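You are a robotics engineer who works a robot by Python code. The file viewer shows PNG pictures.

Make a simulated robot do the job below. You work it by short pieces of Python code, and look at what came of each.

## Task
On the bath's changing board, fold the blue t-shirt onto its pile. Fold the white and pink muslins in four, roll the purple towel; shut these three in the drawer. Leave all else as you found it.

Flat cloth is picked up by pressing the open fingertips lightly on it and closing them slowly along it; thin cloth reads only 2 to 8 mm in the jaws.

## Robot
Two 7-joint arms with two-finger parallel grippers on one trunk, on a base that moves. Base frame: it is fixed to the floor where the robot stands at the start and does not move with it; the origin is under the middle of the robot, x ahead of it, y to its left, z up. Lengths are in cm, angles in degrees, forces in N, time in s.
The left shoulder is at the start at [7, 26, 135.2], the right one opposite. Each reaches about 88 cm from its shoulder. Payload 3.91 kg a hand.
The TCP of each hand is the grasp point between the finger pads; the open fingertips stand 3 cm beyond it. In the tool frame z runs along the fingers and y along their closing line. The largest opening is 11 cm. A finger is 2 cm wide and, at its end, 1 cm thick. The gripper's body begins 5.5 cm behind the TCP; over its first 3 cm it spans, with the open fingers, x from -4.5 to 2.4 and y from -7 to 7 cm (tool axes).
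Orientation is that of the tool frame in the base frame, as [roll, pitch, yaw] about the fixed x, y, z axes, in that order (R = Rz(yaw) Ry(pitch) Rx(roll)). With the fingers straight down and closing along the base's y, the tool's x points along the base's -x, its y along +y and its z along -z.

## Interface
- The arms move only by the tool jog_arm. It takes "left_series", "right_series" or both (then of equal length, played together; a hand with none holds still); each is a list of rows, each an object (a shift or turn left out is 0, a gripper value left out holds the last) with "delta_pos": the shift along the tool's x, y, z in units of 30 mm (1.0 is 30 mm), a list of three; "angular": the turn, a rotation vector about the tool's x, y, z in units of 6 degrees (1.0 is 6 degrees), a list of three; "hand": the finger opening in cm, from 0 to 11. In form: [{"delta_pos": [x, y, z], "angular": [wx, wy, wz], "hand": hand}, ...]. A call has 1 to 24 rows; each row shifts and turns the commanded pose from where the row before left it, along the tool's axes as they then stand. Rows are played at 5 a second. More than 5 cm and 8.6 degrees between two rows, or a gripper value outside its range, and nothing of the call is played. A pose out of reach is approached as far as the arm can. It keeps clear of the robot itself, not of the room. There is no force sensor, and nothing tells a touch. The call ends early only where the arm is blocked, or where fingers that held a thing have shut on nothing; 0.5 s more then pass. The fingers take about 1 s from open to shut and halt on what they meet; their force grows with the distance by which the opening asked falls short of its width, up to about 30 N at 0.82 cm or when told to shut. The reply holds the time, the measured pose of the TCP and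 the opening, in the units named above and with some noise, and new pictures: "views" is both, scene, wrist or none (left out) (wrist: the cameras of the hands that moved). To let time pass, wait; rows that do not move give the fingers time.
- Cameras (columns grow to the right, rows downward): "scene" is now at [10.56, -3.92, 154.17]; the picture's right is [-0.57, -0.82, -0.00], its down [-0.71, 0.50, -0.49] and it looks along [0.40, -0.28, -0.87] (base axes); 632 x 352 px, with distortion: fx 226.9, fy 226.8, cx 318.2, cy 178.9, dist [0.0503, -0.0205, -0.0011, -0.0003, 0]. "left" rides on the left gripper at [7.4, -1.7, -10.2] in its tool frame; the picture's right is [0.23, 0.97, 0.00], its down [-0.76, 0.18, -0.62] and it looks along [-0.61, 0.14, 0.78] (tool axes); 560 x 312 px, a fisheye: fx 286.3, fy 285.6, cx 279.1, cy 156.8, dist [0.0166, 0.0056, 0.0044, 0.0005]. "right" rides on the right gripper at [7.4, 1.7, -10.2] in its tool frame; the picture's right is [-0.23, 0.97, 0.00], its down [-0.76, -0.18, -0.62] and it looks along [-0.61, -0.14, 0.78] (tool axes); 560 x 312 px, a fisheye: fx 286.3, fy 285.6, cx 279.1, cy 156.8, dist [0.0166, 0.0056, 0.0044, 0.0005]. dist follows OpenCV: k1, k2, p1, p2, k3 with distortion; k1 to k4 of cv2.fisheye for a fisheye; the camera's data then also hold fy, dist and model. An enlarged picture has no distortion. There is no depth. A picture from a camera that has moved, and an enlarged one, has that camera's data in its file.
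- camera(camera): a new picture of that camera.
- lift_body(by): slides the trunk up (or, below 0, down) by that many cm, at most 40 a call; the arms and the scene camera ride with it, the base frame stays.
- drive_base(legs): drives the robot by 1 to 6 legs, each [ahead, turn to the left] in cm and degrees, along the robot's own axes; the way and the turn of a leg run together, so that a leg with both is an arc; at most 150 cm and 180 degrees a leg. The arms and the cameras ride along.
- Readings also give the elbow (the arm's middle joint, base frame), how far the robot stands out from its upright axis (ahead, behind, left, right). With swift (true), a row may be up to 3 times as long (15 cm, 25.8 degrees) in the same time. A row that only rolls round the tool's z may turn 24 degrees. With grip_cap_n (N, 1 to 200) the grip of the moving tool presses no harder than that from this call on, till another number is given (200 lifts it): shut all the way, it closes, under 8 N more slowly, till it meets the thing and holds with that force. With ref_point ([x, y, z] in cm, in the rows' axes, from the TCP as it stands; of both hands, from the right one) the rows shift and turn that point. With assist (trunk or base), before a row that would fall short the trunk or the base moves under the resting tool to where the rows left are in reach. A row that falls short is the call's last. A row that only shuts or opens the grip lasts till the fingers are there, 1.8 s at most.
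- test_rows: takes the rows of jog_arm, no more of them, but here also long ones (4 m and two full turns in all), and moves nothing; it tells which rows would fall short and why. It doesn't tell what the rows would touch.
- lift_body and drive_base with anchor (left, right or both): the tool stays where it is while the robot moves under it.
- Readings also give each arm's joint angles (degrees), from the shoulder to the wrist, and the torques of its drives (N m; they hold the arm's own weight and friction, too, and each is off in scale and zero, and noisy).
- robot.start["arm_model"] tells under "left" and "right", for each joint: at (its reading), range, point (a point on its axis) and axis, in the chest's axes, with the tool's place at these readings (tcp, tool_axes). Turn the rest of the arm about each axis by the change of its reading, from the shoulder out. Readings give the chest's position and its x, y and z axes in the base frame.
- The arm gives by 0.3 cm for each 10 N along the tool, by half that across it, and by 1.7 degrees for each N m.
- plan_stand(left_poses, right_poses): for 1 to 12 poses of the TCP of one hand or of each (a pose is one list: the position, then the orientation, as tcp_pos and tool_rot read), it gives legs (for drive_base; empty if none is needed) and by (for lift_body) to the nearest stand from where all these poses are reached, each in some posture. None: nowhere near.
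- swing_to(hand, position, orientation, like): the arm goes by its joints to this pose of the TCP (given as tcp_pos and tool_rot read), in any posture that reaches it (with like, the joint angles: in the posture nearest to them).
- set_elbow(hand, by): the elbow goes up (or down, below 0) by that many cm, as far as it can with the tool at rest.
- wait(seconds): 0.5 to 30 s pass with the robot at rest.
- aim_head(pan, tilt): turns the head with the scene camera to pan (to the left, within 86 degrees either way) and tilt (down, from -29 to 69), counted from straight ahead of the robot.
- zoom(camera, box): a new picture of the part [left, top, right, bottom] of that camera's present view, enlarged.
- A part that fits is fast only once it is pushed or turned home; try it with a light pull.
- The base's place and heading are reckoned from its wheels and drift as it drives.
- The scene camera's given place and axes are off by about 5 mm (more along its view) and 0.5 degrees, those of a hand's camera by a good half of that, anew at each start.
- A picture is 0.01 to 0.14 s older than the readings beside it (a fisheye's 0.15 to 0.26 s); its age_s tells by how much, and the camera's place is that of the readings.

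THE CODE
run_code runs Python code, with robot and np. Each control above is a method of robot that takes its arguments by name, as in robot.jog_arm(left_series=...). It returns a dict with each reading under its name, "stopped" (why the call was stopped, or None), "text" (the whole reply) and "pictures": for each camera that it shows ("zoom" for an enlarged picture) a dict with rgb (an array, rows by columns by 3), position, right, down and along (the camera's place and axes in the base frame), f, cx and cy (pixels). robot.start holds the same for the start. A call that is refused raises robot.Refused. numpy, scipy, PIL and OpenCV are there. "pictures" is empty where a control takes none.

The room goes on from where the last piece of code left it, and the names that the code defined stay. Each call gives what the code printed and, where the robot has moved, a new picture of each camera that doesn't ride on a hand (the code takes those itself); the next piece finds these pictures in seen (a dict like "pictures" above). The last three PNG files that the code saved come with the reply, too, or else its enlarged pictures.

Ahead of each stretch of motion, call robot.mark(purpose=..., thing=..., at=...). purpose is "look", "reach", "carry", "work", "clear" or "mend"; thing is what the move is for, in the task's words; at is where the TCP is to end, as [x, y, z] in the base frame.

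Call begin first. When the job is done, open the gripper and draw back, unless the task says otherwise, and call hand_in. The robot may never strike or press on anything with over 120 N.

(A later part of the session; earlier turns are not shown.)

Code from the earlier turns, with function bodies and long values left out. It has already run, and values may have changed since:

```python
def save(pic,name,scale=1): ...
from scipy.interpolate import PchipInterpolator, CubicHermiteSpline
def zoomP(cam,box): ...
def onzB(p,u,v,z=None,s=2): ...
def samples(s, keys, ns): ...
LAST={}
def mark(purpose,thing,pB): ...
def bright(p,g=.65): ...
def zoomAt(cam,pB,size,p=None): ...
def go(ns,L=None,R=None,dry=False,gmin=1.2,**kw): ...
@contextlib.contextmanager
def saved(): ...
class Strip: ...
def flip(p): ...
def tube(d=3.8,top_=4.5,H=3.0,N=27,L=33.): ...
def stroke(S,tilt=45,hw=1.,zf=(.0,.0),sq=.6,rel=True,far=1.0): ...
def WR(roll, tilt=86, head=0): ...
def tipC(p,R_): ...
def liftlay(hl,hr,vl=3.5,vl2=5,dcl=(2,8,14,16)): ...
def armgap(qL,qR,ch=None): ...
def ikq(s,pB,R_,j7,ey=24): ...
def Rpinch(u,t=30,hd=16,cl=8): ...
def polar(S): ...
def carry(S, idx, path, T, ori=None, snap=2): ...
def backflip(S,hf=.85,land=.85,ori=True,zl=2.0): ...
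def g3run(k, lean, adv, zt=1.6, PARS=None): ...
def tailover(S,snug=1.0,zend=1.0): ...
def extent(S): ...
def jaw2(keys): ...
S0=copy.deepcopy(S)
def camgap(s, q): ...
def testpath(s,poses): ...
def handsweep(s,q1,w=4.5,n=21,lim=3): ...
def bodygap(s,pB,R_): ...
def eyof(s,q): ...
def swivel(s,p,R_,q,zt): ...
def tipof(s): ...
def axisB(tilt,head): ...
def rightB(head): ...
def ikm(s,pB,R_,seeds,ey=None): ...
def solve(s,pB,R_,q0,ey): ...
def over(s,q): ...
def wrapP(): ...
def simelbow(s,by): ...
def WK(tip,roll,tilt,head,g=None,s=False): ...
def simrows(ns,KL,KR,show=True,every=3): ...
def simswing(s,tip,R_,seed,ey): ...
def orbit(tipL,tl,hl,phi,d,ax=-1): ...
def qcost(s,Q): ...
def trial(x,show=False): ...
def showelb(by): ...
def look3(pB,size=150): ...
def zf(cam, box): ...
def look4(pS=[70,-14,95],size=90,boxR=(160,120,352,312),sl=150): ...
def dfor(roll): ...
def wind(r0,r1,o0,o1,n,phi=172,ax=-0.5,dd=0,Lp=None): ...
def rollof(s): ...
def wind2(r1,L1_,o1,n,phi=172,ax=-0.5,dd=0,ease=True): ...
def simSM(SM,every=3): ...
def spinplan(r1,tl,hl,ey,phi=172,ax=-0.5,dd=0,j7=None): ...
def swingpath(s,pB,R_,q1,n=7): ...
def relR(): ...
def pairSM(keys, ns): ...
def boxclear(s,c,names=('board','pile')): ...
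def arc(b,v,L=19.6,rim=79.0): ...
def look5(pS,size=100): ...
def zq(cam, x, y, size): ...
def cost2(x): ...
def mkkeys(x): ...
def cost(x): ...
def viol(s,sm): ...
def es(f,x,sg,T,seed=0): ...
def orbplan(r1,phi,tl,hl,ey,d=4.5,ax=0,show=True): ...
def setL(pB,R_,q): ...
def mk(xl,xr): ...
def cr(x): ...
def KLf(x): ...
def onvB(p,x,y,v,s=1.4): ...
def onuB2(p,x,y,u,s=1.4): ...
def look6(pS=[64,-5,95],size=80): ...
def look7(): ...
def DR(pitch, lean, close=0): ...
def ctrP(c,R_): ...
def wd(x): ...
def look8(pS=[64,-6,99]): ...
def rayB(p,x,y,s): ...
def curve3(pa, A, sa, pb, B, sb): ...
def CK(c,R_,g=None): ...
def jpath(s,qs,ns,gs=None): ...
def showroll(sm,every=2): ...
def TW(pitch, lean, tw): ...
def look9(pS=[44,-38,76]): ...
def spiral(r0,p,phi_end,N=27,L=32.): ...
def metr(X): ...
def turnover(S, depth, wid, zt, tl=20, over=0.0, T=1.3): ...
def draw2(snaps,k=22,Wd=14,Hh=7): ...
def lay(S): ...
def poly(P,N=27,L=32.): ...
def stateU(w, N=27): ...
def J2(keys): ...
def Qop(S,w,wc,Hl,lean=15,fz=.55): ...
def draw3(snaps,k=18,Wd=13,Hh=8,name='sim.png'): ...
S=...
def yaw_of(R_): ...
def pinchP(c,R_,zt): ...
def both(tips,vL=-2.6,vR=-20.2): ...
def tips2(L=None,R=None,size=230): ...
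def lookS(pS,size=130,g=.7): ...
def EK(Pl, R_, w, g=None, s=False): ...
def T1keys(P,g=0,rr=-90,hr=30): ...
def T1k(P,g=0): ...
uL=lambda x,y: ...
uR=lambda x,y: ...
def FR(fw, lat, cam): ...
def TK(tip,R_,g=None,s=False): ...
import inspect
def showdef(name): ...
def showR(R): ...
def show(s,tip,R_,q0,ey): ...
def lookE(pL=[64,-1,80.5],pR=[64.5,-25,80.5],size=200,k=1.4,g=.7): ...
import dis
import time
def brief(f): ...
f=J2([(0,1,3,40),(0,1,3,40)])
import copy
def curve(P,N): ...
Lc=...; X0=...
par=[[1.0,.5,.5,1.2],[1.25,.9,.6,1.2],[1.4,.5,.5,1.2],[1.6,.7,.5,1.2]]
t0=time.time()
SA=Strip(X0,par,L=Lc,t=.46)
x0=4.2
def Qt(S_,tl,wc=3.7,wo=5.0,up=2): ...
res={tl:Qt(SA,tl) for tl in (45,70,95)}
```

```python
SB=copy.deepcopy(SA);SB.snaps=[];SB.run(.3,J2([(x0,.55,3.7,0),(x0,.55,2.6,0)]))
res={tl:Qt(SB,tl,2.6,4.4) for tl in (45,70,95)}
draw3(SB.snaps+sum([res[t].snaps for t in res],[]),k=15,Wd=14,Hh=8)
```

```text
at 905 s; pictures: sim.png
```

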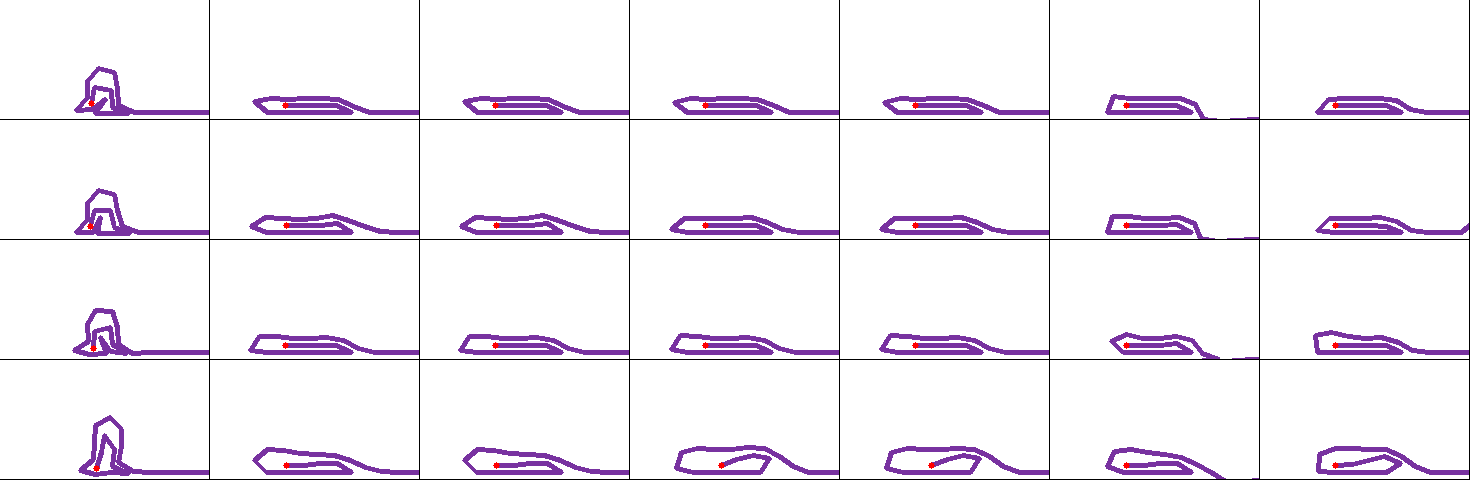

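```python
Xr,Lr=curve([(3.2,1.9),(3.5,1.0),(4.9,1.8),(5.7,1.2),(5.0,.3),(3.5,.25),(2.4,.7),(1.9,1.6),(2.6,2.7),(4.2,3.0),(5.8,2.6),(6.4,1.4),(6.9,.3),(9,.25),(22,.25)],29);print(Lr)
def Qp(X0_,L_,tl,npin,hold=.3):
    S_=Strip(X0_,par,L=L_,t=.46);idx=np.arange(npin);C=X0_[idx].mean(0);D=X0_[idx]-C
    def pin(K):
        K=np.array(K,float)
        def f(u):
            k=np.array([np.interp(u*(len(K)-1),np.arange(len(K)),K[:,j]) for j in range(3)]);a=np.radians(k[2]);Rz=np.array([[np.cos(a),-np.sin(a)],[np.sin(a),np.cos(a)]])
            return idx,k[:2]+D@Rz.T
        return f
    a=np.radians(tl);zc=.72-(D@np.array([np.sin(a),np.cos(a)])).min()
    S_.run(1.0,pin=pin([(C[0],C[1],0),(C[0],9,tl/2),(C[0]+2,17.5,tl)]),snap=0);S_.run(.4,pin=pin([(C[0]+2,17.5,tl)]*2),snap=0)
    S_.run(1.3,pin=pin([(C[0]+2,17.5,tl),(C[0]+4,13,tl),(C[0]+7,8,tl),(C[0]+11.5,zc,tl)]))
    S_.run(.8);return S_
res={tl:Qp(Xr,Lr,tl,15) for tl in (20,45,70,95)}
draw3(sum([res[t].snaps for t in res],[]),k=13,Wd=14,Hh=8)
```

```text
30.981104119681248
Traceback (most recent call last):
  File "code581", line 14, in <module>
    res={tl:Qp(Xr,Lr,tl,15) for tl in (20,45,70,95)}
            ~~^^^^^^^^^^^^^
  File "code581", line 11, in Qp
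    S_.run(1.0,pin=pin([(C[0],C[1],0),(C[0],9,tl/2),(C[0]+2,17.5,tl)]),snap=0);S_.run(.4,pin=pin([(C[0]+2,17.5,tl)]*2),snap=0)
    ~~~~~~^^^^^^^^^^^^^^^^^^^^^^^^^^^^^^^^^^^^^^^^^^^^^^^^^^^^^^^^^^^^^^^^^^^^
  File "code317", line 49, in run
    for i,p in pin(u): F[:,i]+=S.kc*(p-X[:,i])-300*V[:,i]
        ^^^
ValueError: too many values to unpack (expected 2)
at 905 s; pictures: none, as the robot has not moved
```

```python
def Qp(X0_,L_,tl,npin,par=par):
    S_=Strip(X0_,par,L=L_,t=.46);idx=np.arange(npin);C=X0_[idx].mean(0);D=X0_[idx]-C
    def pin(K):
        K=np.array(K,float)
        def f(u):
            k=np.array([np.interp(u*(len(K)-1),np.arange(len(K)),K[:,j]) for j in range(3)]);a=np.radians(k[2]);Rz=np.array([[np.cos(a),-np.sin(a)],[np.sin(a),np.cos(a)]])
            return [(idx,k[:2]+D@Rz.T)]
        return f
    a=np.radians(tl);zc=.72-(D@np.array([np.sin(a),np.cos(a)])).min()
    S_.run(1.0,pin=pin([(C[0],C[1],0),(C[0],9,tl/2),(C[0]+2,17.5,tl)]),snap=0);S_.run(.4,pin=pin([(C[0]+2,17.5,tl)]*2),snap=0)
    S_.run(1.3,pin=pin([(C[0]+2,17.5,tl),(C[0]+4,13,tl),(C[0]+7,8,tl),(C[0]+11.5,zc,tl)]))
    S_.run(.8);return S_
res={tl:Qp(Xr,Lr,tl,15) for tl in (20,45,70,95)}
draw3(sum([res[t].snaps for t in res],[]),k=13,Wd=14,Hh=8)
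```

```text
at 905 s; pictures: sim.png
```

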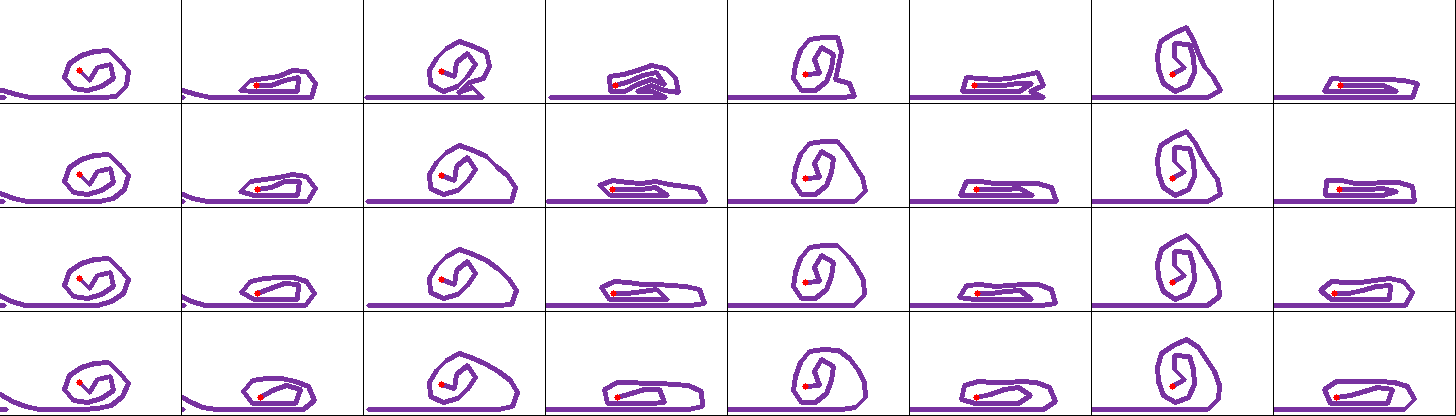

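```python
def K2(u,z,fw,g=None,s=False,vL=-5.9,vR=-19.7,lL=-12,lR=12,du=.1): return TK([u,vL,z],FR(fw,lL,1),g,s),TK([u+du,vR,z],FR(fw,lR,-1),g,s)
def split(P): return [p[0] for p in P],[p[1] for p in P]
for P,n in [([K2(63.5,85,18,lR=16),K2(59,92,40,lR=25),K2(53,95.5,55,lR=32),K2(53,89,55,lR=32),K2(57,84,48,lR=26),K2(63,81.6,38,lR=20)],[4,5,5,4,4,4]),
          ([K2(64,85,18,lR=16),K2(63,92,35,lR=22),K2(61,96,45,lR=26),K2(64,90,45,lR=24),K2(69,84,42,lR=20),K2(75,81.6,38,lR=16)],[4,5,4,4,4,4])]:
    KL,KR=split(P)
    with saved(): simrows(n,KL,KR,every=3)
```

```text
2 L[22, -6, -3, 64, -29, -71, -68] m4 el[29, 0, 109] R[19, -5, -21, 69, -20, -68, -40] m3 el[34, -43, 108] d15.1 ax6.8 gap8.0 arm10.1
   5 L[12, -3, -7, 85, -28, -68, -66] m4 el[22, 1, 107] R[13, 3, -34, 87, -10, -65, -39] m6 el[31, -48, 107] d15.1 ax6.6 gap8.0 arm10.5
   8 L[2, 4, -16, 102, -17, -61, -68] m8 el[15, 4, 105] R[15, 14, -59, 100, 19, -61, -44] m13 el[32, -54, 107] d15.0 ax6.3 gap8.0 arm10.7
  11 L[-8, 9, -25, 112, 4, -50, -79] m11 el[8, 5, 105] R[16, 14, -81, 104, 60, -54, -66] m13 el[32, -54, 107] d14.9 ax5.9 gap8.0 arm10.4
  14 L[-12, 9, -26, 114, 8, -44, -83] m11 el[5, 5, 106] R[14, 13, -84, 104, 67, -48, -72] m12 el[30, -54, 107] d14.8 ax5.8 gap8.0 arm10.3
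  17 L[-12, 9, -26, 103, 7, -33, -81] m11 el[5, 5, 105] R[14, 13, -85, 93, 58, -42, -58] m12 el[30, -54, 106] d14.8 ax5.8 gap8.0 arm10.3
  20 L[-6, 8, -25, 93, 3, -34, -77] m10 el[9, 5, 105] R[16, 13, -80, 84, 44, -43, -45] m12 el[31, -54, 107] d14.9 ax5.9 gap8.0 arm10.2
  23 L[4, 5, -23, 81, -6, -40, -72] m8 el[16, 4, 105] R[19, 12, -71, 78, 23, -46, -33] m12 el[34, -52, 108] d15.0 ax6.2 gap8.0 arm10.1
  25 L[10, 3, -21, 74, -11, -42, -70] m7 el[20, 4, 106] R[21, 10, -64, 73, 11, -46, -28] m11 el[35, -51, 108] d15.0 ax6.3 gap8.0 arm10.0
   {'left': (0.0, {}), 'right': (0.01, {})} steps [(2.1, 4.8), (2.1, 4.8)]
   2 L[23, -6, -4, 63, -29, -71, -68] m4 el[29, 0, 109] R[20, -5, -21, 68, -20, -68, -40] m3 el[34, -43, 108] d15.1 ax6.8 gap8.0 arm10.1
   5 L[15, -4, -6, 80, -29, -69, -67] m4 el[24, 0, 107] R[15, 1, -30, 83, -13, -65, -39] m5 el[32, -47, 107] d15.1 ax6.7 gap8.0 arm10.4
   8 L[10, -1, -11, 93, -25, -66, -66] m5 el[20, 2, 106] R[15, 8, -43, 94, 0, -64, -40] m10 el[32, -51, 107] d15.0 ax6.4 gap8.0 arm10.6
  11 L[4, 4, -18, 104, -14, -61, -68] m8 el[16, 4, 105] R[19, 15, -62, 102, 25, -63, -46] m14 el[34, -55, 108] d14.9 ax6.1 gap8.0 arm10.5
  14 L[5, 4, -20, 100, -11, -57, -70] m8 el[17, 4, 105] R[20, 14, -64, 98, 27, -60, -46] m14 el[35, -54, 108] d15.0 ax6.1 gap8.0 arm10.3
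  17 L[9, 3, -21, 85, -8, -46, -72] m7 el[19, 4, 106] R[20, 11, -60, 84, 19, -50, -41] m12 el[35, -52, 108] d14.9 ax6.1 gap8.0 arm10.0
  20 L[17, 1, -20, 66, -9, -39, -73] m6 el[25, 3, 108] R[23, 6, -56, 67, 11, -43, -37] m10 el[37, -49, 109] d15.0 ax6.2 gap8.0 arm9.8
  23 L[30, -3, -19, 43, -11, -32, -74] m6 el[32, 2, 111] R[31, 1, -51, 49, 3, -37, -34] m7 el[40, -44, 111] d15.0 ax6.3 gap8.0 arm9.5
  24 L[33, -4, -19, 36, -11, -29, -74] m6 el[34, 1, 113] R[33, -1, -50, 44, 2, -35, -34] m7 el[41, -43, 112] d15.0 ax6.3 gap8.0 arm9.4
   {'left': (0.0, {}), 'right': (0.0, {})} steps [(2.2, 4.0), (2.2, 4.1)]
at 905 s; pictures: none, as the robot has not moved
```

```python
for lr,fw in [(14,55),(20,55),(20,45),(20,68),(26,45)]:
    P=[K2(63.5,85,18,lR=14),K2(59,92,fw*.75,lR=(lr+14)/2),K2(53.5,95.5,fw,lR=lr),K2(53.5,89,fw,lR=lr),K2(57,84,(fw+38)/2,lR=lr),K2(63,81.6,38,lR=14)];n=[4,5,5,4,4,4]
    KL,KR=split(P);print(lr,fw)
    with saved(): simrows(n,KL,KR,every=7)
```

```text
14 55
   6 L[8, -1, -11, 92, -25, -65, -66] m5 el[19, 2, 106] R[19, 9, -55, 91, 8, -69, -34] m11 el[34, -51, 108] d15.0 ax6.5 gap8.0 arm9.4
  13 L[-11, 9, -26, 114, 8, -45, -83] m11 el[6, 5, 105] R[50, 4, -127, 92, 72, -84, -30] m12 el[47, -46, 117] d14.8 ax5.8 gap7.3 arm7.3
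  20 L[-5, 8, -25, 93, 1, -36, -77] m10 el[10, 5, 105] R[36, 9, -113, 81, 52, -69, -20] m12 el[41, -49, 112] d14.9 ax6.0 gap7.6 arm8.4
  25 L[10, 3, -21, 74, -11, -42, -70] m7 el[20, 4, 106] R[31, 11, -80, 72, 9, -54, -10] m13 el[40, -51, 111] d15.0 ax6.3 gap8.0 arm9.1
   {'left': (0.01, {}), 'right': (5.09, {'post': (2.8, 5)})} steps [(2.1, 5.1), (2.1, 5.2)]
20 55
   6 L[8, -1, -11, 92, -25, -65, -66] m5 el[19, 2, 106] R[18, 9, -53, 91, 6, -68, -35] m10 el[34, -51, 108] d15.0 ax6.5 gap8.0 arm9.6
  13 L[-11, 9, -26, 114, 8, -45, -83] m11 el[6, 5, 105] R[41, 9, -115, 95, 75, -73, -46] m13 el[44, -49, 114] d14.8 ax5.8 gap7.8 arm8.4
  20 L[-5, 8, -25, 93, 1, -36, -77] m10 el[10, 5, 105] R[22, 11, -90, 83, 51, -52, -41] m11 el[34, -52, 108] d14.9 ax6.0 gap8.0 arm9.3
  25 L[10, 3, -21, 74, -11, -42, -70] m7 el[20, 4, 106] R[24, 9, -69, 71, 15, -52, -26] m11 el[37, -50, 109] d15.0 ax6.3 gap8.0 arm9.1
   {'left': (0.01, {}), 'right': (4.78, {'post': (3.3, 5)})} steps [(2.1, 5.1), (2.1, 5.1)]
20 45
   6 L[10, -4, -6, 90, -30, -71, -66] m3 el[21, 0, 106] R[15, 6, -42, 91, -4, -70, -36] m8 el[32, -49, 107] d15.1 ax6.6 gap8.0 arm9.9
  13 L[-7, 7, -20, 116, -7, -61, -73] m10 el[8, 5, 105] R[55, 9, -131, 106, 69, -86, -22] m16 el[50, -48, 120] d14.9 ax6.1 gap8.0 arm9.5
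  20 L[-4, 6, -21, 94, -6, -45, -75] m9 el[11, 4, 105] R[33, 16, -100, 88, 33, -62, -14] m16 el[41, -54, 111] d15.0 ax6.2 gap8.0 arm9.8
  25 L[9, 2, -19, 74, -11, -43, -73] m6 el[20, 3, 106] R[32, 11, -82, 72, 8, -54, -7] m13 el[41, -51, 111] d15.0 ax6.3 gap8.0 arm9.1
   {'left': (0.0, {}), 'right': (0.01, {'post': (0.2, 5), 'glass': (2.7, 5)})} steps [(2.1, 4.0), (2.1, 4.0)]
20 68
   6 L[6, 3, -17, 93, -16, -58, -68] m7 el[17, 4, 106] R[22, 12, -67, 91, 21, -65, -36] m13 el[36, -52, 109] d15.0 ax6.3 gap8.0 arm9.2
  13 L[-14, 9, -29, 109, 16, -24, -88] m11 el[4, 5, 106] R[8, 2, -80, 91, 81, -30, -86] m4 el[25, -47, 105] d14.7 ax5.2 gap6.8 arm7.4
  20 L[-7, 8, -28, 90, 8, -23, -79] m10 el[9, 5, 105] R[10, 5, -76, 76, 57, -35, -59] m6 el[27, -49, 106] d14.8 ax5.7 gap7.7 arm8.6
  25 L[11, 4, -23, 74, -11, -42, -68] m8 el[20, 5, 106] R[18, 4, -57, 71, 20, -49, -43] m7 el[33, -48, 107] d15.0 ax6.3 gap8.0 arm9.1
   {'left': (0.01, {}), 'right': (0.01, {})} steps [(2.2, 7.7), (2.2, 7.6)]
26 45
   6 L[10, -4, -6, 90, -30, -71, -66] m3 el[21, 0, 106] R[14, 5, -40, 91, -6, -69, -36] m8 el[31, -49, 107] d15.1 ax6.6 gap8.0 arm10.2
  13 L[-7, 7, -20, 116, -7, -61, -73] m10 el[8, 5, 105] R[34, 16, -103, 108, 69, -70, -52] m16 el[41, -54, 112] d14.9 ax6.1 gap8.0 arm10.4
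  20 L[-4, 6, -21, 94, -6, -45, -75] m9 el[11, 4, 105] R[26, 18, -90, 89, 30, -53, -22] m16 el[37, -56, 110] d15.0 ax6.2 gap8.0 arm10.7
  25 L[9, 2, -19, 74, -11, -43, -73] m6 el[20, 3, 106] R[29, 11, -78, 72, 11, -54, -14] m12 el[39, -51, 110] d15.0 ax6.3 gap8.0 arm9.1
   {'left': (0.0, {}), 'right': (0.01, {})} steps [(2.1, 4.0), (2.1, 4.0)]
at 905 s; pictures: none, as the robot has not moved
```

```python
P=[K2(64.2,80.45,4,1.25,True),K2(64,85,18,lR=15),K2(63,92,35,lR=21),K2(61,96.3,45,lR=25)];n=[3,4,5,4]
KL,KR=split(P)
mark('work','purple towel',KL[-1][0])
go(n[:1],L=KL[:1],R=KR[:1],quiet=True)
go(n[1:],L=KL[1:],R=KR[1:],quiet=True)
def lookT(pS,size=90):
    z=zoomAt('scene',pS,size);LAST['s']=z;save(bright(z,.7),'tw.png',1.6)
    a=flip(zoomP('left',[100,0,460,312]));b=flip(zoomP('right',[100,0,460,312]));LAST['el']=a;LAST['er']=b
    save(np.hstack([bright(a,.8),bright(b,.8)]),'r.png',1.4)
lookT([62,-13,88],110)
```

```text
L [63.98 -5.29 83.41] err [-0.02 -0.01  0.03] 0.4 w 1.52 q [32, -6, -3, 42, -25, -69, -71] elb [ 34.   1. 113.] {}
R [ 64.12 -20.21  83.55] err [0.02 0.11 0.17] 0.4 w 1.54 q [27, -9, -15, 50, -22, -68, -43] elb [ 38. -40. 111.] {}
  t 906.2 chest [  8.45 -25.51 142.88]
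L [58.88 -5.51 98.37] err [-0.03 -0.06 -0.03] 0.2 w 1.47 q [4, 4, -18, 106, -13, -62, -69] elb [ 16.   4. 105.] {}
R [ 59.12 -20.68  98.22] err [ 0.03 -0.04 -0.09] 0.3 w 1.45 q [22, 16, -69, 103, 31, -65, -46] elb [ 36. -55. 109.] {}
  t 909.2 chest [  8.56 -25.52 142.87]
at 911 s; pictures: scene, tw.png, r.png
```

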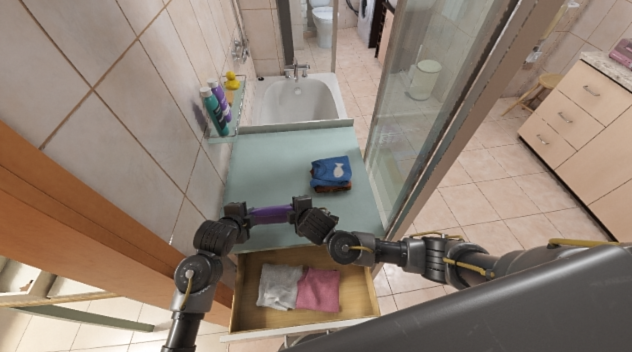

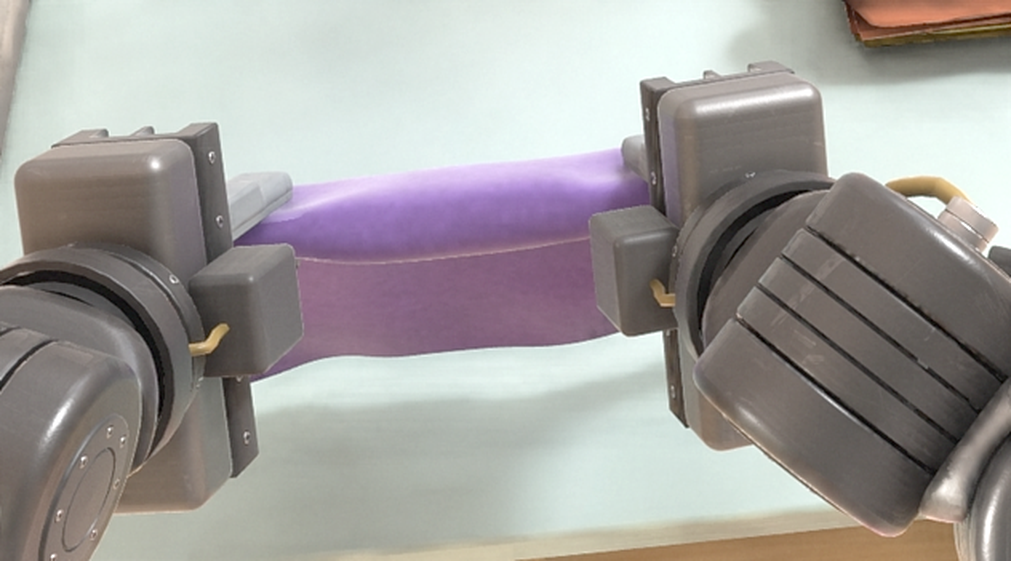

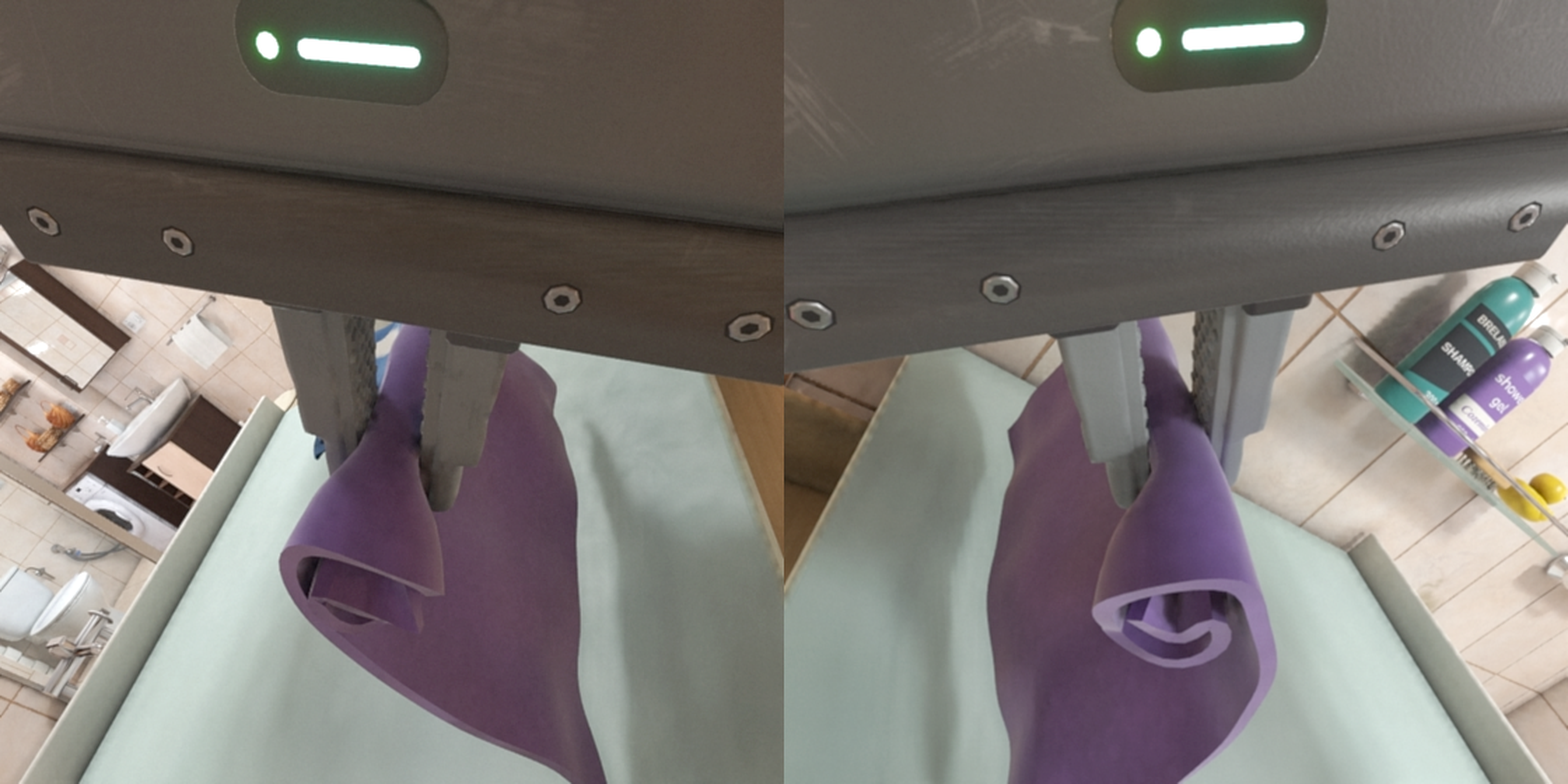

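```python
P=[K2(63.3,93.5,45,lR=24),K2(67,89,44,lR=22,vL=-5.7,vR=-19.5),K2(72,84.5,42,lR=19,vL=-5.4,vR=-19.2),K2(77,82.0,40,lR=16,vL=-5.3,vR=-19.1)];n=[3,3,4,5]
KL,KR=split(P)
with saved(): simrows(n,KL,KR,every=5)
print([round(boxclear('right',c),1) for c in samples('right',KR,n)][-5:],[round(boxclear('left',c,['board','wall']),1) for c in samples('left',KL,n)][-5:])
mark('work','purple towel',KL[-1][0])
go(n,L=KL,R=KR,quiet=True)
lookT([71,-13,82],90)
```

```text
4 L[10, 3, -20, 88, -10, -50, -72] m7 el[20, 4, 106] R[22, 12, -61, 87, 18, -54, -39] m13 el[36, -53, 109] d15.0 ax6.1 gap8.0 arm10.0
   9 L[22, -1, -19, 59, -10, -37, -73] m6 el[28, 3, 109] R[28, 4, -55, 61, 8, -42, -35] m9 el[39, -47, 110] d15.0 ax6.2 gap8.0 arm9.6
  14 L[38, -5, -18, 26, -10, -22, -76] m6 el[37, 1, 115] R[36, -4, -52, 36, 3, -31, -33] m5 el[42, -41, 114] d15.0 ax6.3 gap8.0 arm9.3
   {'left': (0.0, {}), 'right': (0.0, {})} steps [(2.1, 0.5), (2.1, 0.7)]
[np.float64(3.7), np.float64(3.1), np.float64(2.6), np.float64(2.2), np.float64(1.9)] [np.float64(3.0), np.float64(2.4), np.float64(1.9), np.float64(1.5), np.float64(1.2)]
L [75.13 -4.74 84.22] err [ 0.04  0.08 -0.05] 0.2 w 1.47 q [38, -5, -19, 25, -10, -22, -75] elb [ 37.   1. 115.] {}
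R [ 75.2  -19.69  84.28] err [-0.02  0.05  0.04] 0.2 w 1.45 q [36, -4, -52, 36, 3, -31, -33] elb [ 42. -41. 114.] {}
  t 915.5 chest [  8.57 -25.5  142.91]
at 916 s; pictures: scene, tw.png, r.png
```

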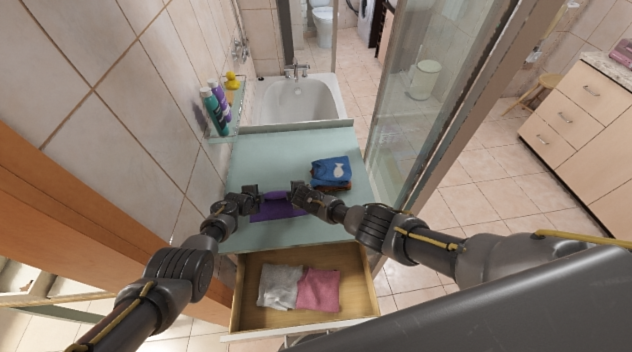

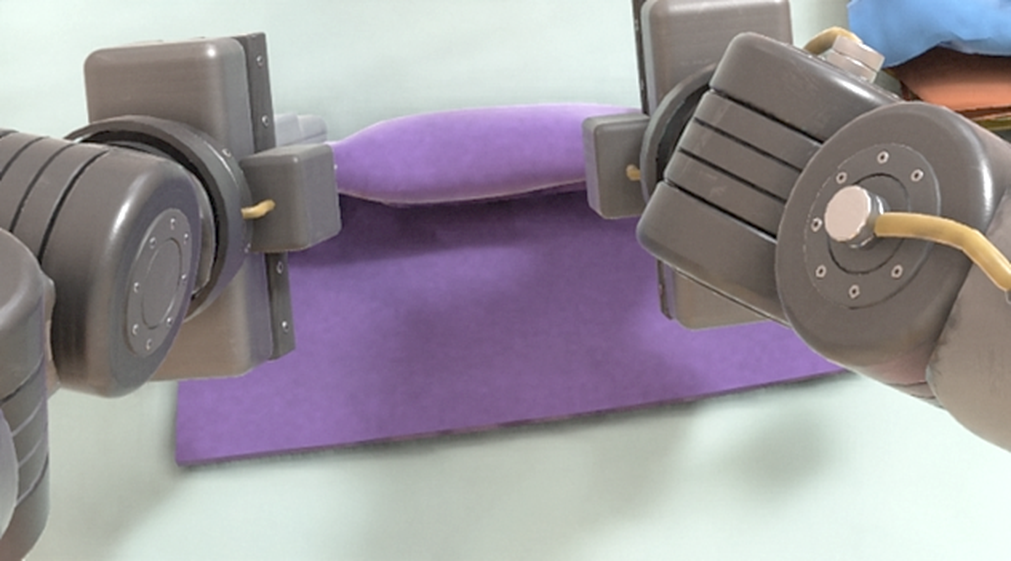

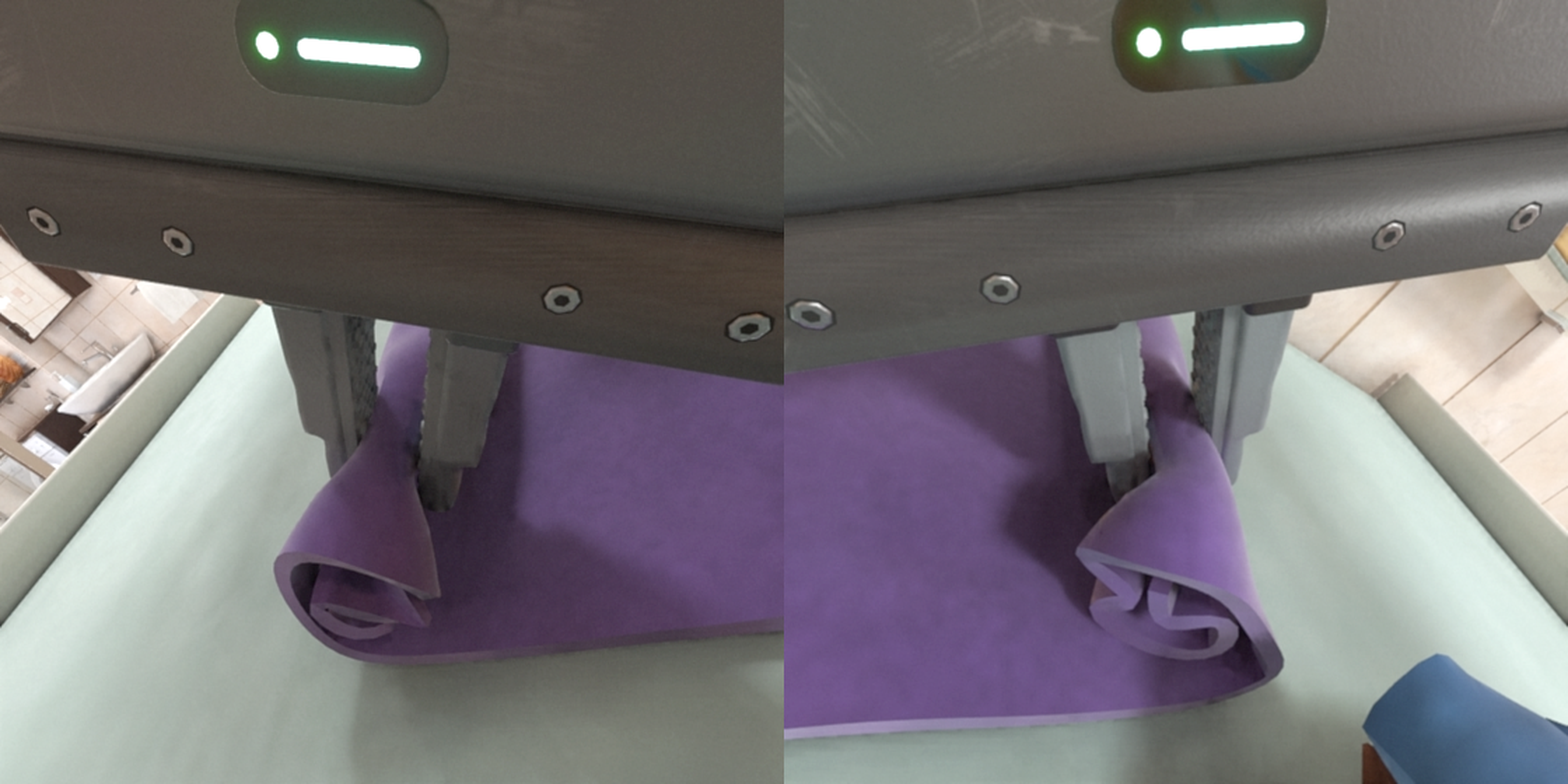

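```python
zs=LAST['s'];print([onzB(zs,x,y,80,1.6).round(1).tolist() for x,y in[(180,462),(500,422),(840,370)]])
P=[K2(76.6,82.0,39,2.4,lR=16,vL=-5.3,vR=-19.1),K2(75.2,82.4,33,4.6,lR=16,vL=-5.3,vR=-19.1)];n=[3,4]
KL,KR=split(P)
print([round(boxclear('right',c),1) for c in samples('right',KR,n)],[round(boxclear('left',c,['board','wall']),1) for c in samples('left',KL,n)])
mark('clear','purple towel',KL[-1][0])
go(n,L=KL,R=KR,quiet=True)
lookT([71,-13,82],90)
```

```text
[[66.1, -1.0, 80.0], [66.5, -12.4, 80.0], [67.2, -24.8, 80.0]]
[np.float64(1.8), np.float64(1.6), np.float64(1.5), np.float64(1.4), np.float64(1.5), np.float64(1.5), np.float64(1.5)] [np.float64(1.1), np.float64(0.9), np.float64(0.8), np.float64(0.7), np.float64(0.7), np.float64(0.8), np.float64(0.8)]
L [73.62 -4.77 84.9 ] err [0.03 0.   0.02] 0.4 w 4.55 q [36, -4, -17, 34, -15, -34, -72] elb [ 36.   2. 114.] {}
R [ 73.66 -19.76  84.79] err [-0.06  0.05 -0.06] 0.3 w 4.62 q [35, -1, -47, 43, -6, -38, -31] elb [ 42. -43. 113.] {}
  t 917.9 chest [  8.53 -25.5  142.91]
at 918 s; pictures: scene, tw.png, r.png
```

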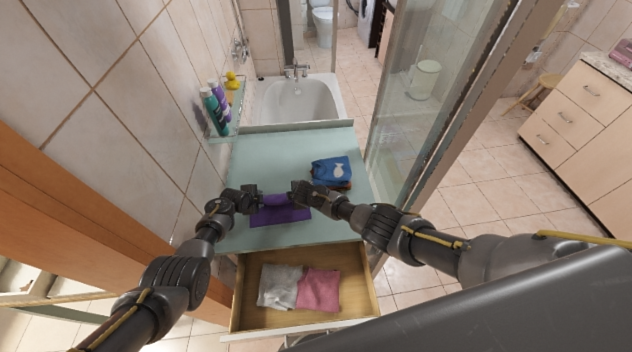

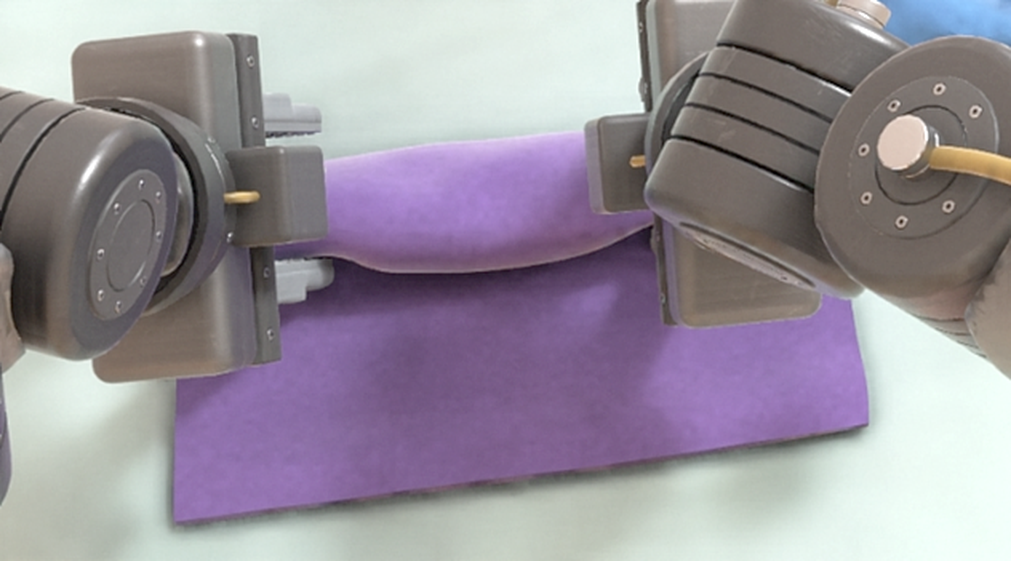

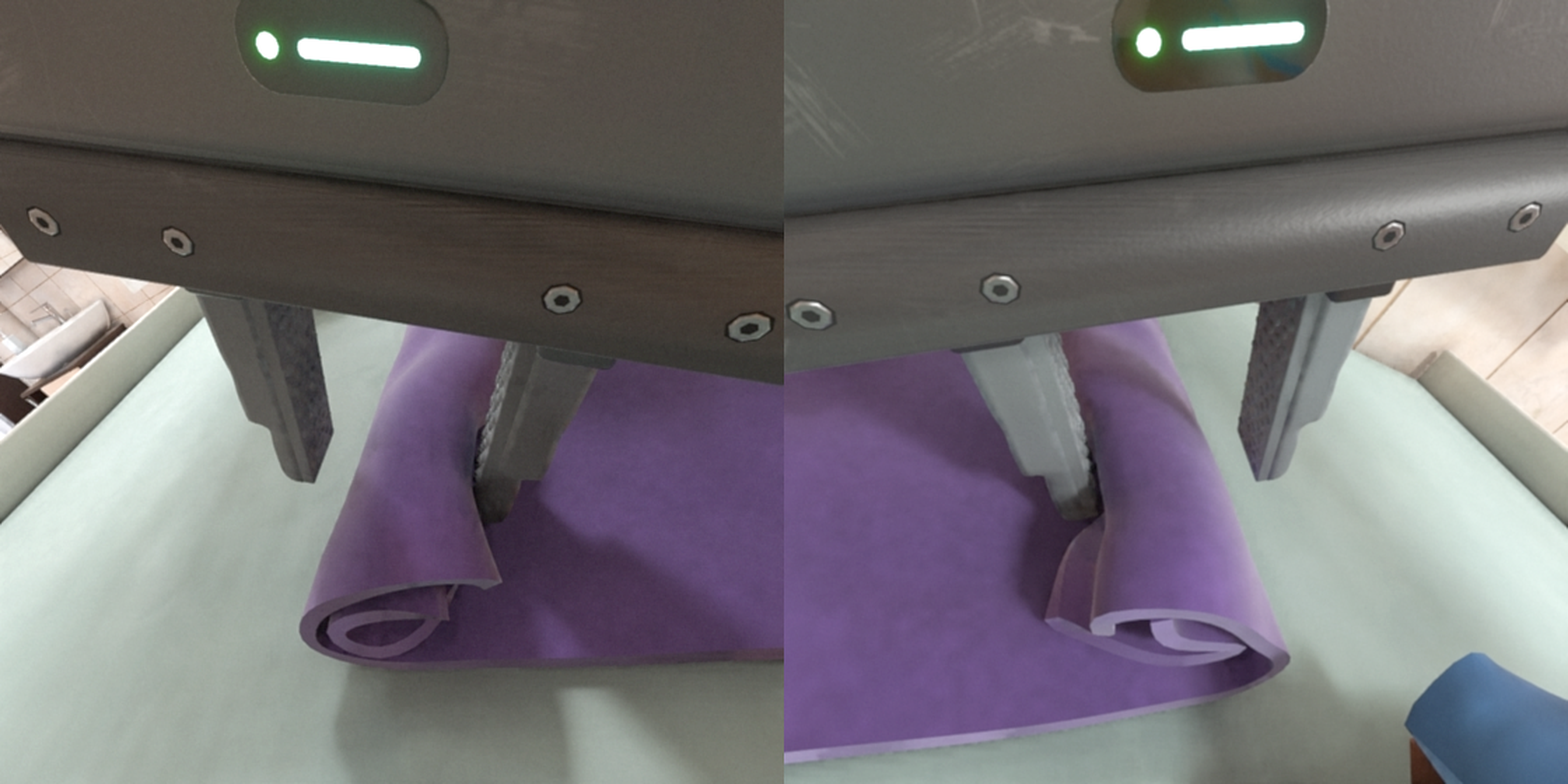

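```python
zs=LAST['s'];print('edge',[onzB(zs,x,y,80,1.6).round(1).tolist() for x,y in[(175,521),(500,480),(868,424)]])
print('core near',onzB(zs,470,272,81,1.6).round(1),'far',onzB(zs,470,140,81.5,1.6).round(1))
a,b=LAST['el'],LAST['er']
print('L',[onvB(a,x,y,-0.6,1.4).round(1).tolist() for x,y in[(300,630),(370,587),(500,582),(450,662),(780,655)]])
print('R',[onvB(b,x-784,y,-24.8,1.4).round(1).tolist() for x,y in[(1290,660),(1180,612),(1047,622),(1095,625),(1150,700),(790,757)]])
for d in (11,):
    P=[K2(75.2-d,82.4,33,None,lR=16,vL=-5.3,vR=-19.1)];KL,KR=split(P)
    with saved(): simrows([12],KL,KR,every=6)
```

```text
edge [[63.8, -1.0, 80.0], [64.1, -12.4, 80.0], [64.9, -25.6, 80.0]]
core near [ 72.3 -11.4  81. ] far [ 77.9 -11.4  81.5]
L [[77.2, -0.6, 82.3], [73.9, -0.6, 84.0], [71.1, -0.6, 83.8], [73.7, -0.6, 80.6], [67.3, -0.6, 81.0]]
R [[77.0, -24.8, 82.6], [73.1, -24.8, 84.1], [70.8, -24.8, 83.5], [71.7, -24.8, 83.5], [74.3, -24.8, 80.7], [67.9, -24.8, 78.7]]
   5 L[23, 0, -18, 58, -17, -44, -68] m7 el[29, 3, 109] R[27, 3, -50, 60, -2, -47, -30] m8 el[39, -46, 110] d15.0 ax6.5 gap8.0 arm9.7
  11 L[14, 3, -18, 72, -18, -49, -67] m7 el[23, 4, 107] R[22, 6, -55, 71, 4, -52, -30] m9 el[35, -49, 108] d15.0 ax6.5 gap8.0 arm9.7
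   {'left': (0.01, {}), 'right': (0.01, {})} steps [(1.2, 0.0), (1.2, 0.0)]
at 918 s; pictures: none, as the robot has not moved
```

```python
KL=[TK([75.2-11.0,-5.3,82.38],FR(33,-12,1))];KR=[TK([75.3-11.8,-19.1,82.38],FR(33,16,-1))]
mark('work','purple towel',KL[-1][0])
go([13],L=KL,R=KR,quiet=True)
lookT([60,-13,81],100)
```

```text
L [62.6  -4.83 84.87] err [ 0.01 -0.05  0.01] 0.5 w 4.53 q [14, 2, -18, 72, -17, -48, -67] elb [ 23.   4. 107.] {}
R [ 61.88 -19.82  84.79] err [-0.03 -0.02 -0.04] 0.3 w 4.62 q [21, 7, -56, 73, 5, -53, -31] elb [ 35. -49. 108.] {}
  t 921.1 chest [  8.55 -25.51 142.88]
at 921 s; pictures: scene, tw.png, r.png
```

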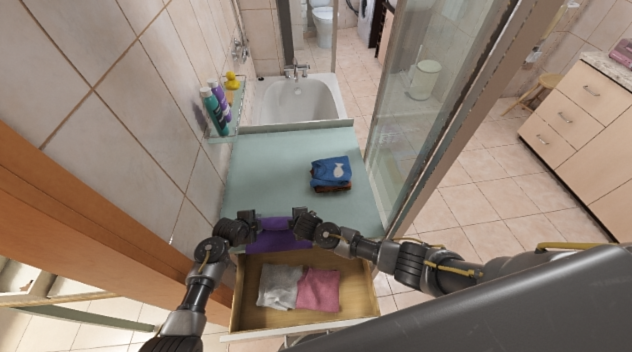

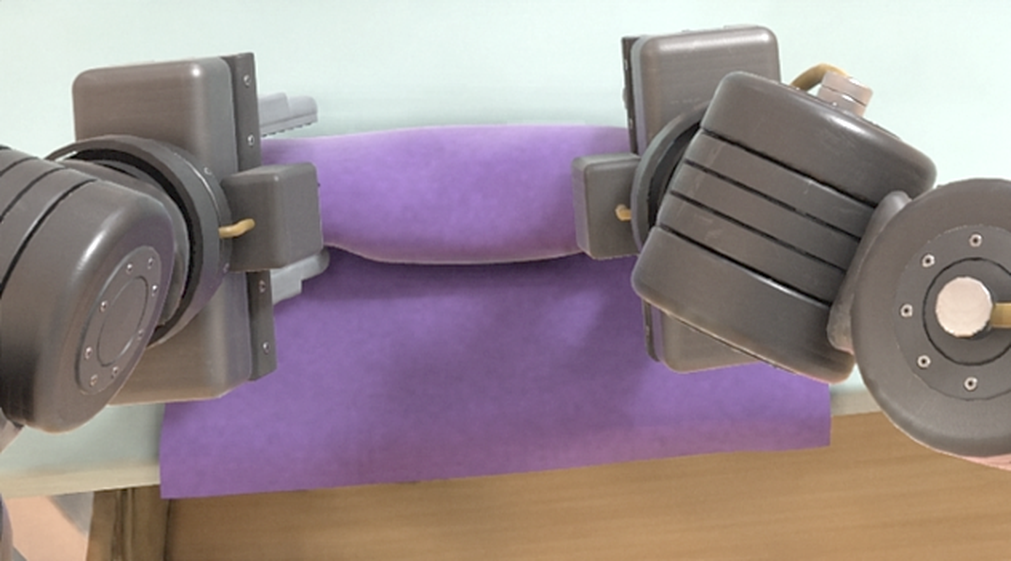

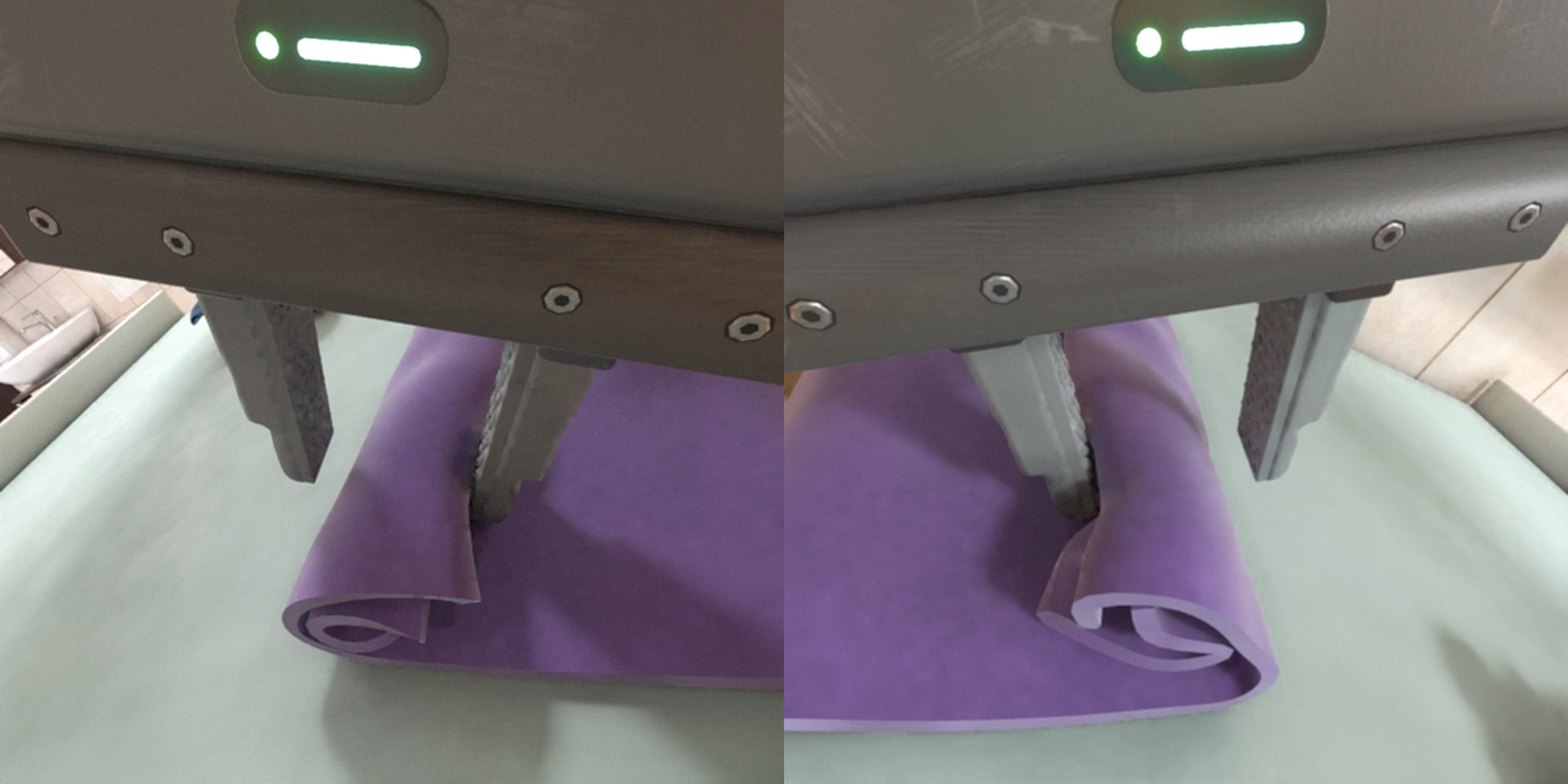

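```python
zs=LAST['s'];print('edge',[onzB(zs,x,y,79.4,1.6).round(1).tolist() for x,y in[(162,497),(330,487),(500,473),(660,460),(830,444)]],'board',[onzB(zs,x,y,79.7,1.6).round(1).tolist() for x,y in[(100,478),(100,492),(850,400),(850,413)]])
print('core near',onzB(zs,470,263,81.5,1.6).round(1),'far',onzB(zs,470,127,81.5,1.6).round(1))
RL70=WR(-90,68,0);RR70=WR(90,68,22)
KL=[TK([62.6,-5.3,84.0],FR(35,-12,1),4.6),WK([55,-5.2,85],-90,50,-4,3.8),EK([50.8,-5.2,79.6],WR(-90,64,0),3.2,3.2),EK([51.6,-5.2,78.3],RL70,3.2,3.2),EK([54.0,-5.2,78.3],RL70,3.2,3.2)]
KR=[TK([61.9,-19.3,84.0],FR(35,16,-1),4.6),WK([55,-20,85],90,52,22,3.8),EK([50.8,-21.2,79.6],WR(90,64,22),3.2,3.2),EK([51.6,-20.9,78.3],RR70,3.2,3.2),EK([53.8,-20.2,78.3],RR70,3.2,3.2)]
n=[3,5,5,2,3]
with saved(): simrows(n,KL,KR,every=3)
print([round(float(boxclear('right',c,['board','dfloor','dfront'])),1) for c in samples('right',KR,n)]);print([round(float(boxclear('left',c,['board','wall','dleft'])),1) for c in samples('left',KL,n)])
```

```text
edge [[53.6, -0.3, 79.4], [53.4, -6.5, 79.4], [53.2, -12.8, 79.4], [53.1, -18.7, 79.4], [53.0, -25.0, 79.4]] board [[54.5, 2.0, 79.7], [54.0, 1.9, 79.7], [54.5, -25.9, 79.7], [54.0, -25.9, 79.7]]
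core near [ 60.8 -11.9  81.5] far [ 66.7 -11.9  81.5]
   2 L[10, 3, -18, 79, -17, -50, -67] m8 el[20, 4, 106] R[20, 9, -60, 79, 11, -56, -32] m10 el[35, -51, 108] d15.1 ax6.0 gap8.0 arm9.8
   5 L[1, 8, -27, 90, 1, -44, -74] m10 el[14, 6, 105] R[22, 13, -82, 84, 34, -55, -42] m13 el[35, -53, 108] d15.4 ax5.3 gap8.0 arm9.2
   8 L[-7, 9, -33, 93, 17, -31, -83] m11 el[8, 5, 105] R[22, 13, -97, 83, 55, -47, -53] m12 el[34, -53, 108] d15.7 ax4.6 gap8.0 arm9.3
  11 L[-11, 8, -34, 84, 22, -11, -82] m10 el[6, 4, 105] R[17, 10, -100, 72, 63, -35, -50] m10 el[31, -52, 107] d16.2 ax4.0 gap8.0 arm10.1
  14 L[-9, 6, -34, 72, 23, 4, -79] m8 el[8, 3, 105] R[15, 5, -101, 56, 64, -24, -42] m7 el[29, -49, 106] d16.0 ax4.0 gap8.0 arm10.2
  17 L[-6, 5, -34, 69, 22, 3, -78] m8 el[10, 2, 105] R[16, 4, -99, 54, 60, -24, -40] m6 el[30, -48, 106] d15.3 ax3.8 gap8.0 arm9.5
   {'left': (0.01, {}), 'right': (0.01, {})} steps [(2.0, 4.1), (1.8, 6.2)]
[2.0, 2.6, 3.0, 3.2, 3.2, 3.5, 3.6, 4.0, 4.2, 4.3, 4.4, 4.2, 3.5, 2.8, 2.2, 1.8, 1.5, 1.4]
[1.2, 1.9, 2.3, 2.4, 2.6, 2.8, 3.0, 3.4, 3.7, 3.8, 3.8, 3.9, 3.9, 3.5, 3.1, 2.3, 1.3, 0.7]
at 921 s; pictures: none, as the robot has not moved
```

```python
RL70=WR(-90,66,0);RR70=WR(90,64,29)
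KL=[TK([63.3,-5.3,82.38],FR(33,-12,1),4.6),TK([62.0,-5.3,84.0],FR(35,-12,1),4.6),WK([55,-5.2,85],-90,50,-4,3.8),EK([50.6,-5.2,79.8],WR(-90,63,0),3.2,3.2),EK([51.4,-5.2,78.2],RL70,3.2,3.2)]
KR=[TK([63.05,-19.1,82.38],FR(33,16,-1),4.6),TK([61.7,-19.3,84.0],FR(35,17,-1),4.6),WK([55,-20,85],90,51,28,3.8),EK([50.6,-21.5,79.8],WR(90,61,30),3.2,3.2),EK([51.4,-21.2,78.2],RR70,3.2,3.2)]
n=[2,3,5,5,3]
with saved(): simrows(n,KL,KR,every=3)
print([round(float(boxclear('right',c,['board','dfloor','dfront'])),1) for c in samples('right',KR,n)]);print([round(float(boxclear('left',c,['board','wall','dleft'])),1) for c in samples('left',KL,n)])
go(n,L=KL,R=KR,dry=True)
```

```text
2 L[11, 3, -18, 76, -18, -50, -67] m7 el[21, 4, 106] R[20, 7, -57, 75, 6, -54, -31] m10 el[35, -50, 108] d15.0 ax6.3 gap8.0 arm9.7
   5 L[7, 5, -20, 84, -13, -50, -68] m8 el[18, 5, 106] R[20, 11, -64, 82, 14, -55, -33] m11 el[34, -52, 108] d15.2 ax6.1 gap8.0 arm9.9
   8 L[-3, 9, -30, 93, 9, -40, -79] m11 el[11, 6, 105] R[22, 16, -85, 87, 35, -49, -48] m15 el[35, -55, 108] d15.4 ax5.1 gap8.0 arm9.6
  11 L[-9, 9, -34, 91, 19, -25, -84] m11 el[7, 5, 105] R[19, 17, -92, 85, 48, -39, -55] m14 el[33, -56, 108] d15.9 ax4.4 gap8.0 arm10.4
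  14 L[-11, 7, -34, 81, 22, -7, -81] m10 el[6, 4, 105] R[15, 15, -95, 75, 52, -27, -52] m13 el[31, -55, 107] d16.4 ax4.0 gap8.0 arm11.4
  17 L[-9, 6, -34, 74, 23, 1, -79] m8 el[7, 3, 105] R[14, 12, -94, 66, 53, -22, -48] m11 el[30, -53, 106] d16.2 ax4.0 gap8.0 arm11.2
   {'left': (0.01, {}), 'right': (0.0, {})} steps [(1.8, 4.1), (1.7, 7.2)]
[1.5, 1.5, 1.9, 2.6, 3.0, 3.2, 3.2, 3.5, 3.6, 3.9, 4.2, 4.2, 4.4, 4.3, 3.6, 3.1, 2.5, 2.1]
[0.8, 0.8, 1.1, 1.8, 2.3, 2.4, 2.6, 2.8, 3.0, 3.4, 3.7, 3.8, 3.9, 4.1, 4.1, 3.8, 3.5, 3.3]
rows 18 max step 1.8 cm 7.2 deg
  left q [-9, 6, -34, 74, 23, 1, -79] ikerr 0.01 dq 8 maxJ5 23 elb [  7.   3. 105.] {}
  right q [14, 12, -94, 66, 53, -22, -48] ikerr 0.00 dq 7 maxJ5 53 elb [ 30. -53. 106.] {}
  test: every row is in reach
at 921 s; pictures: scene
```

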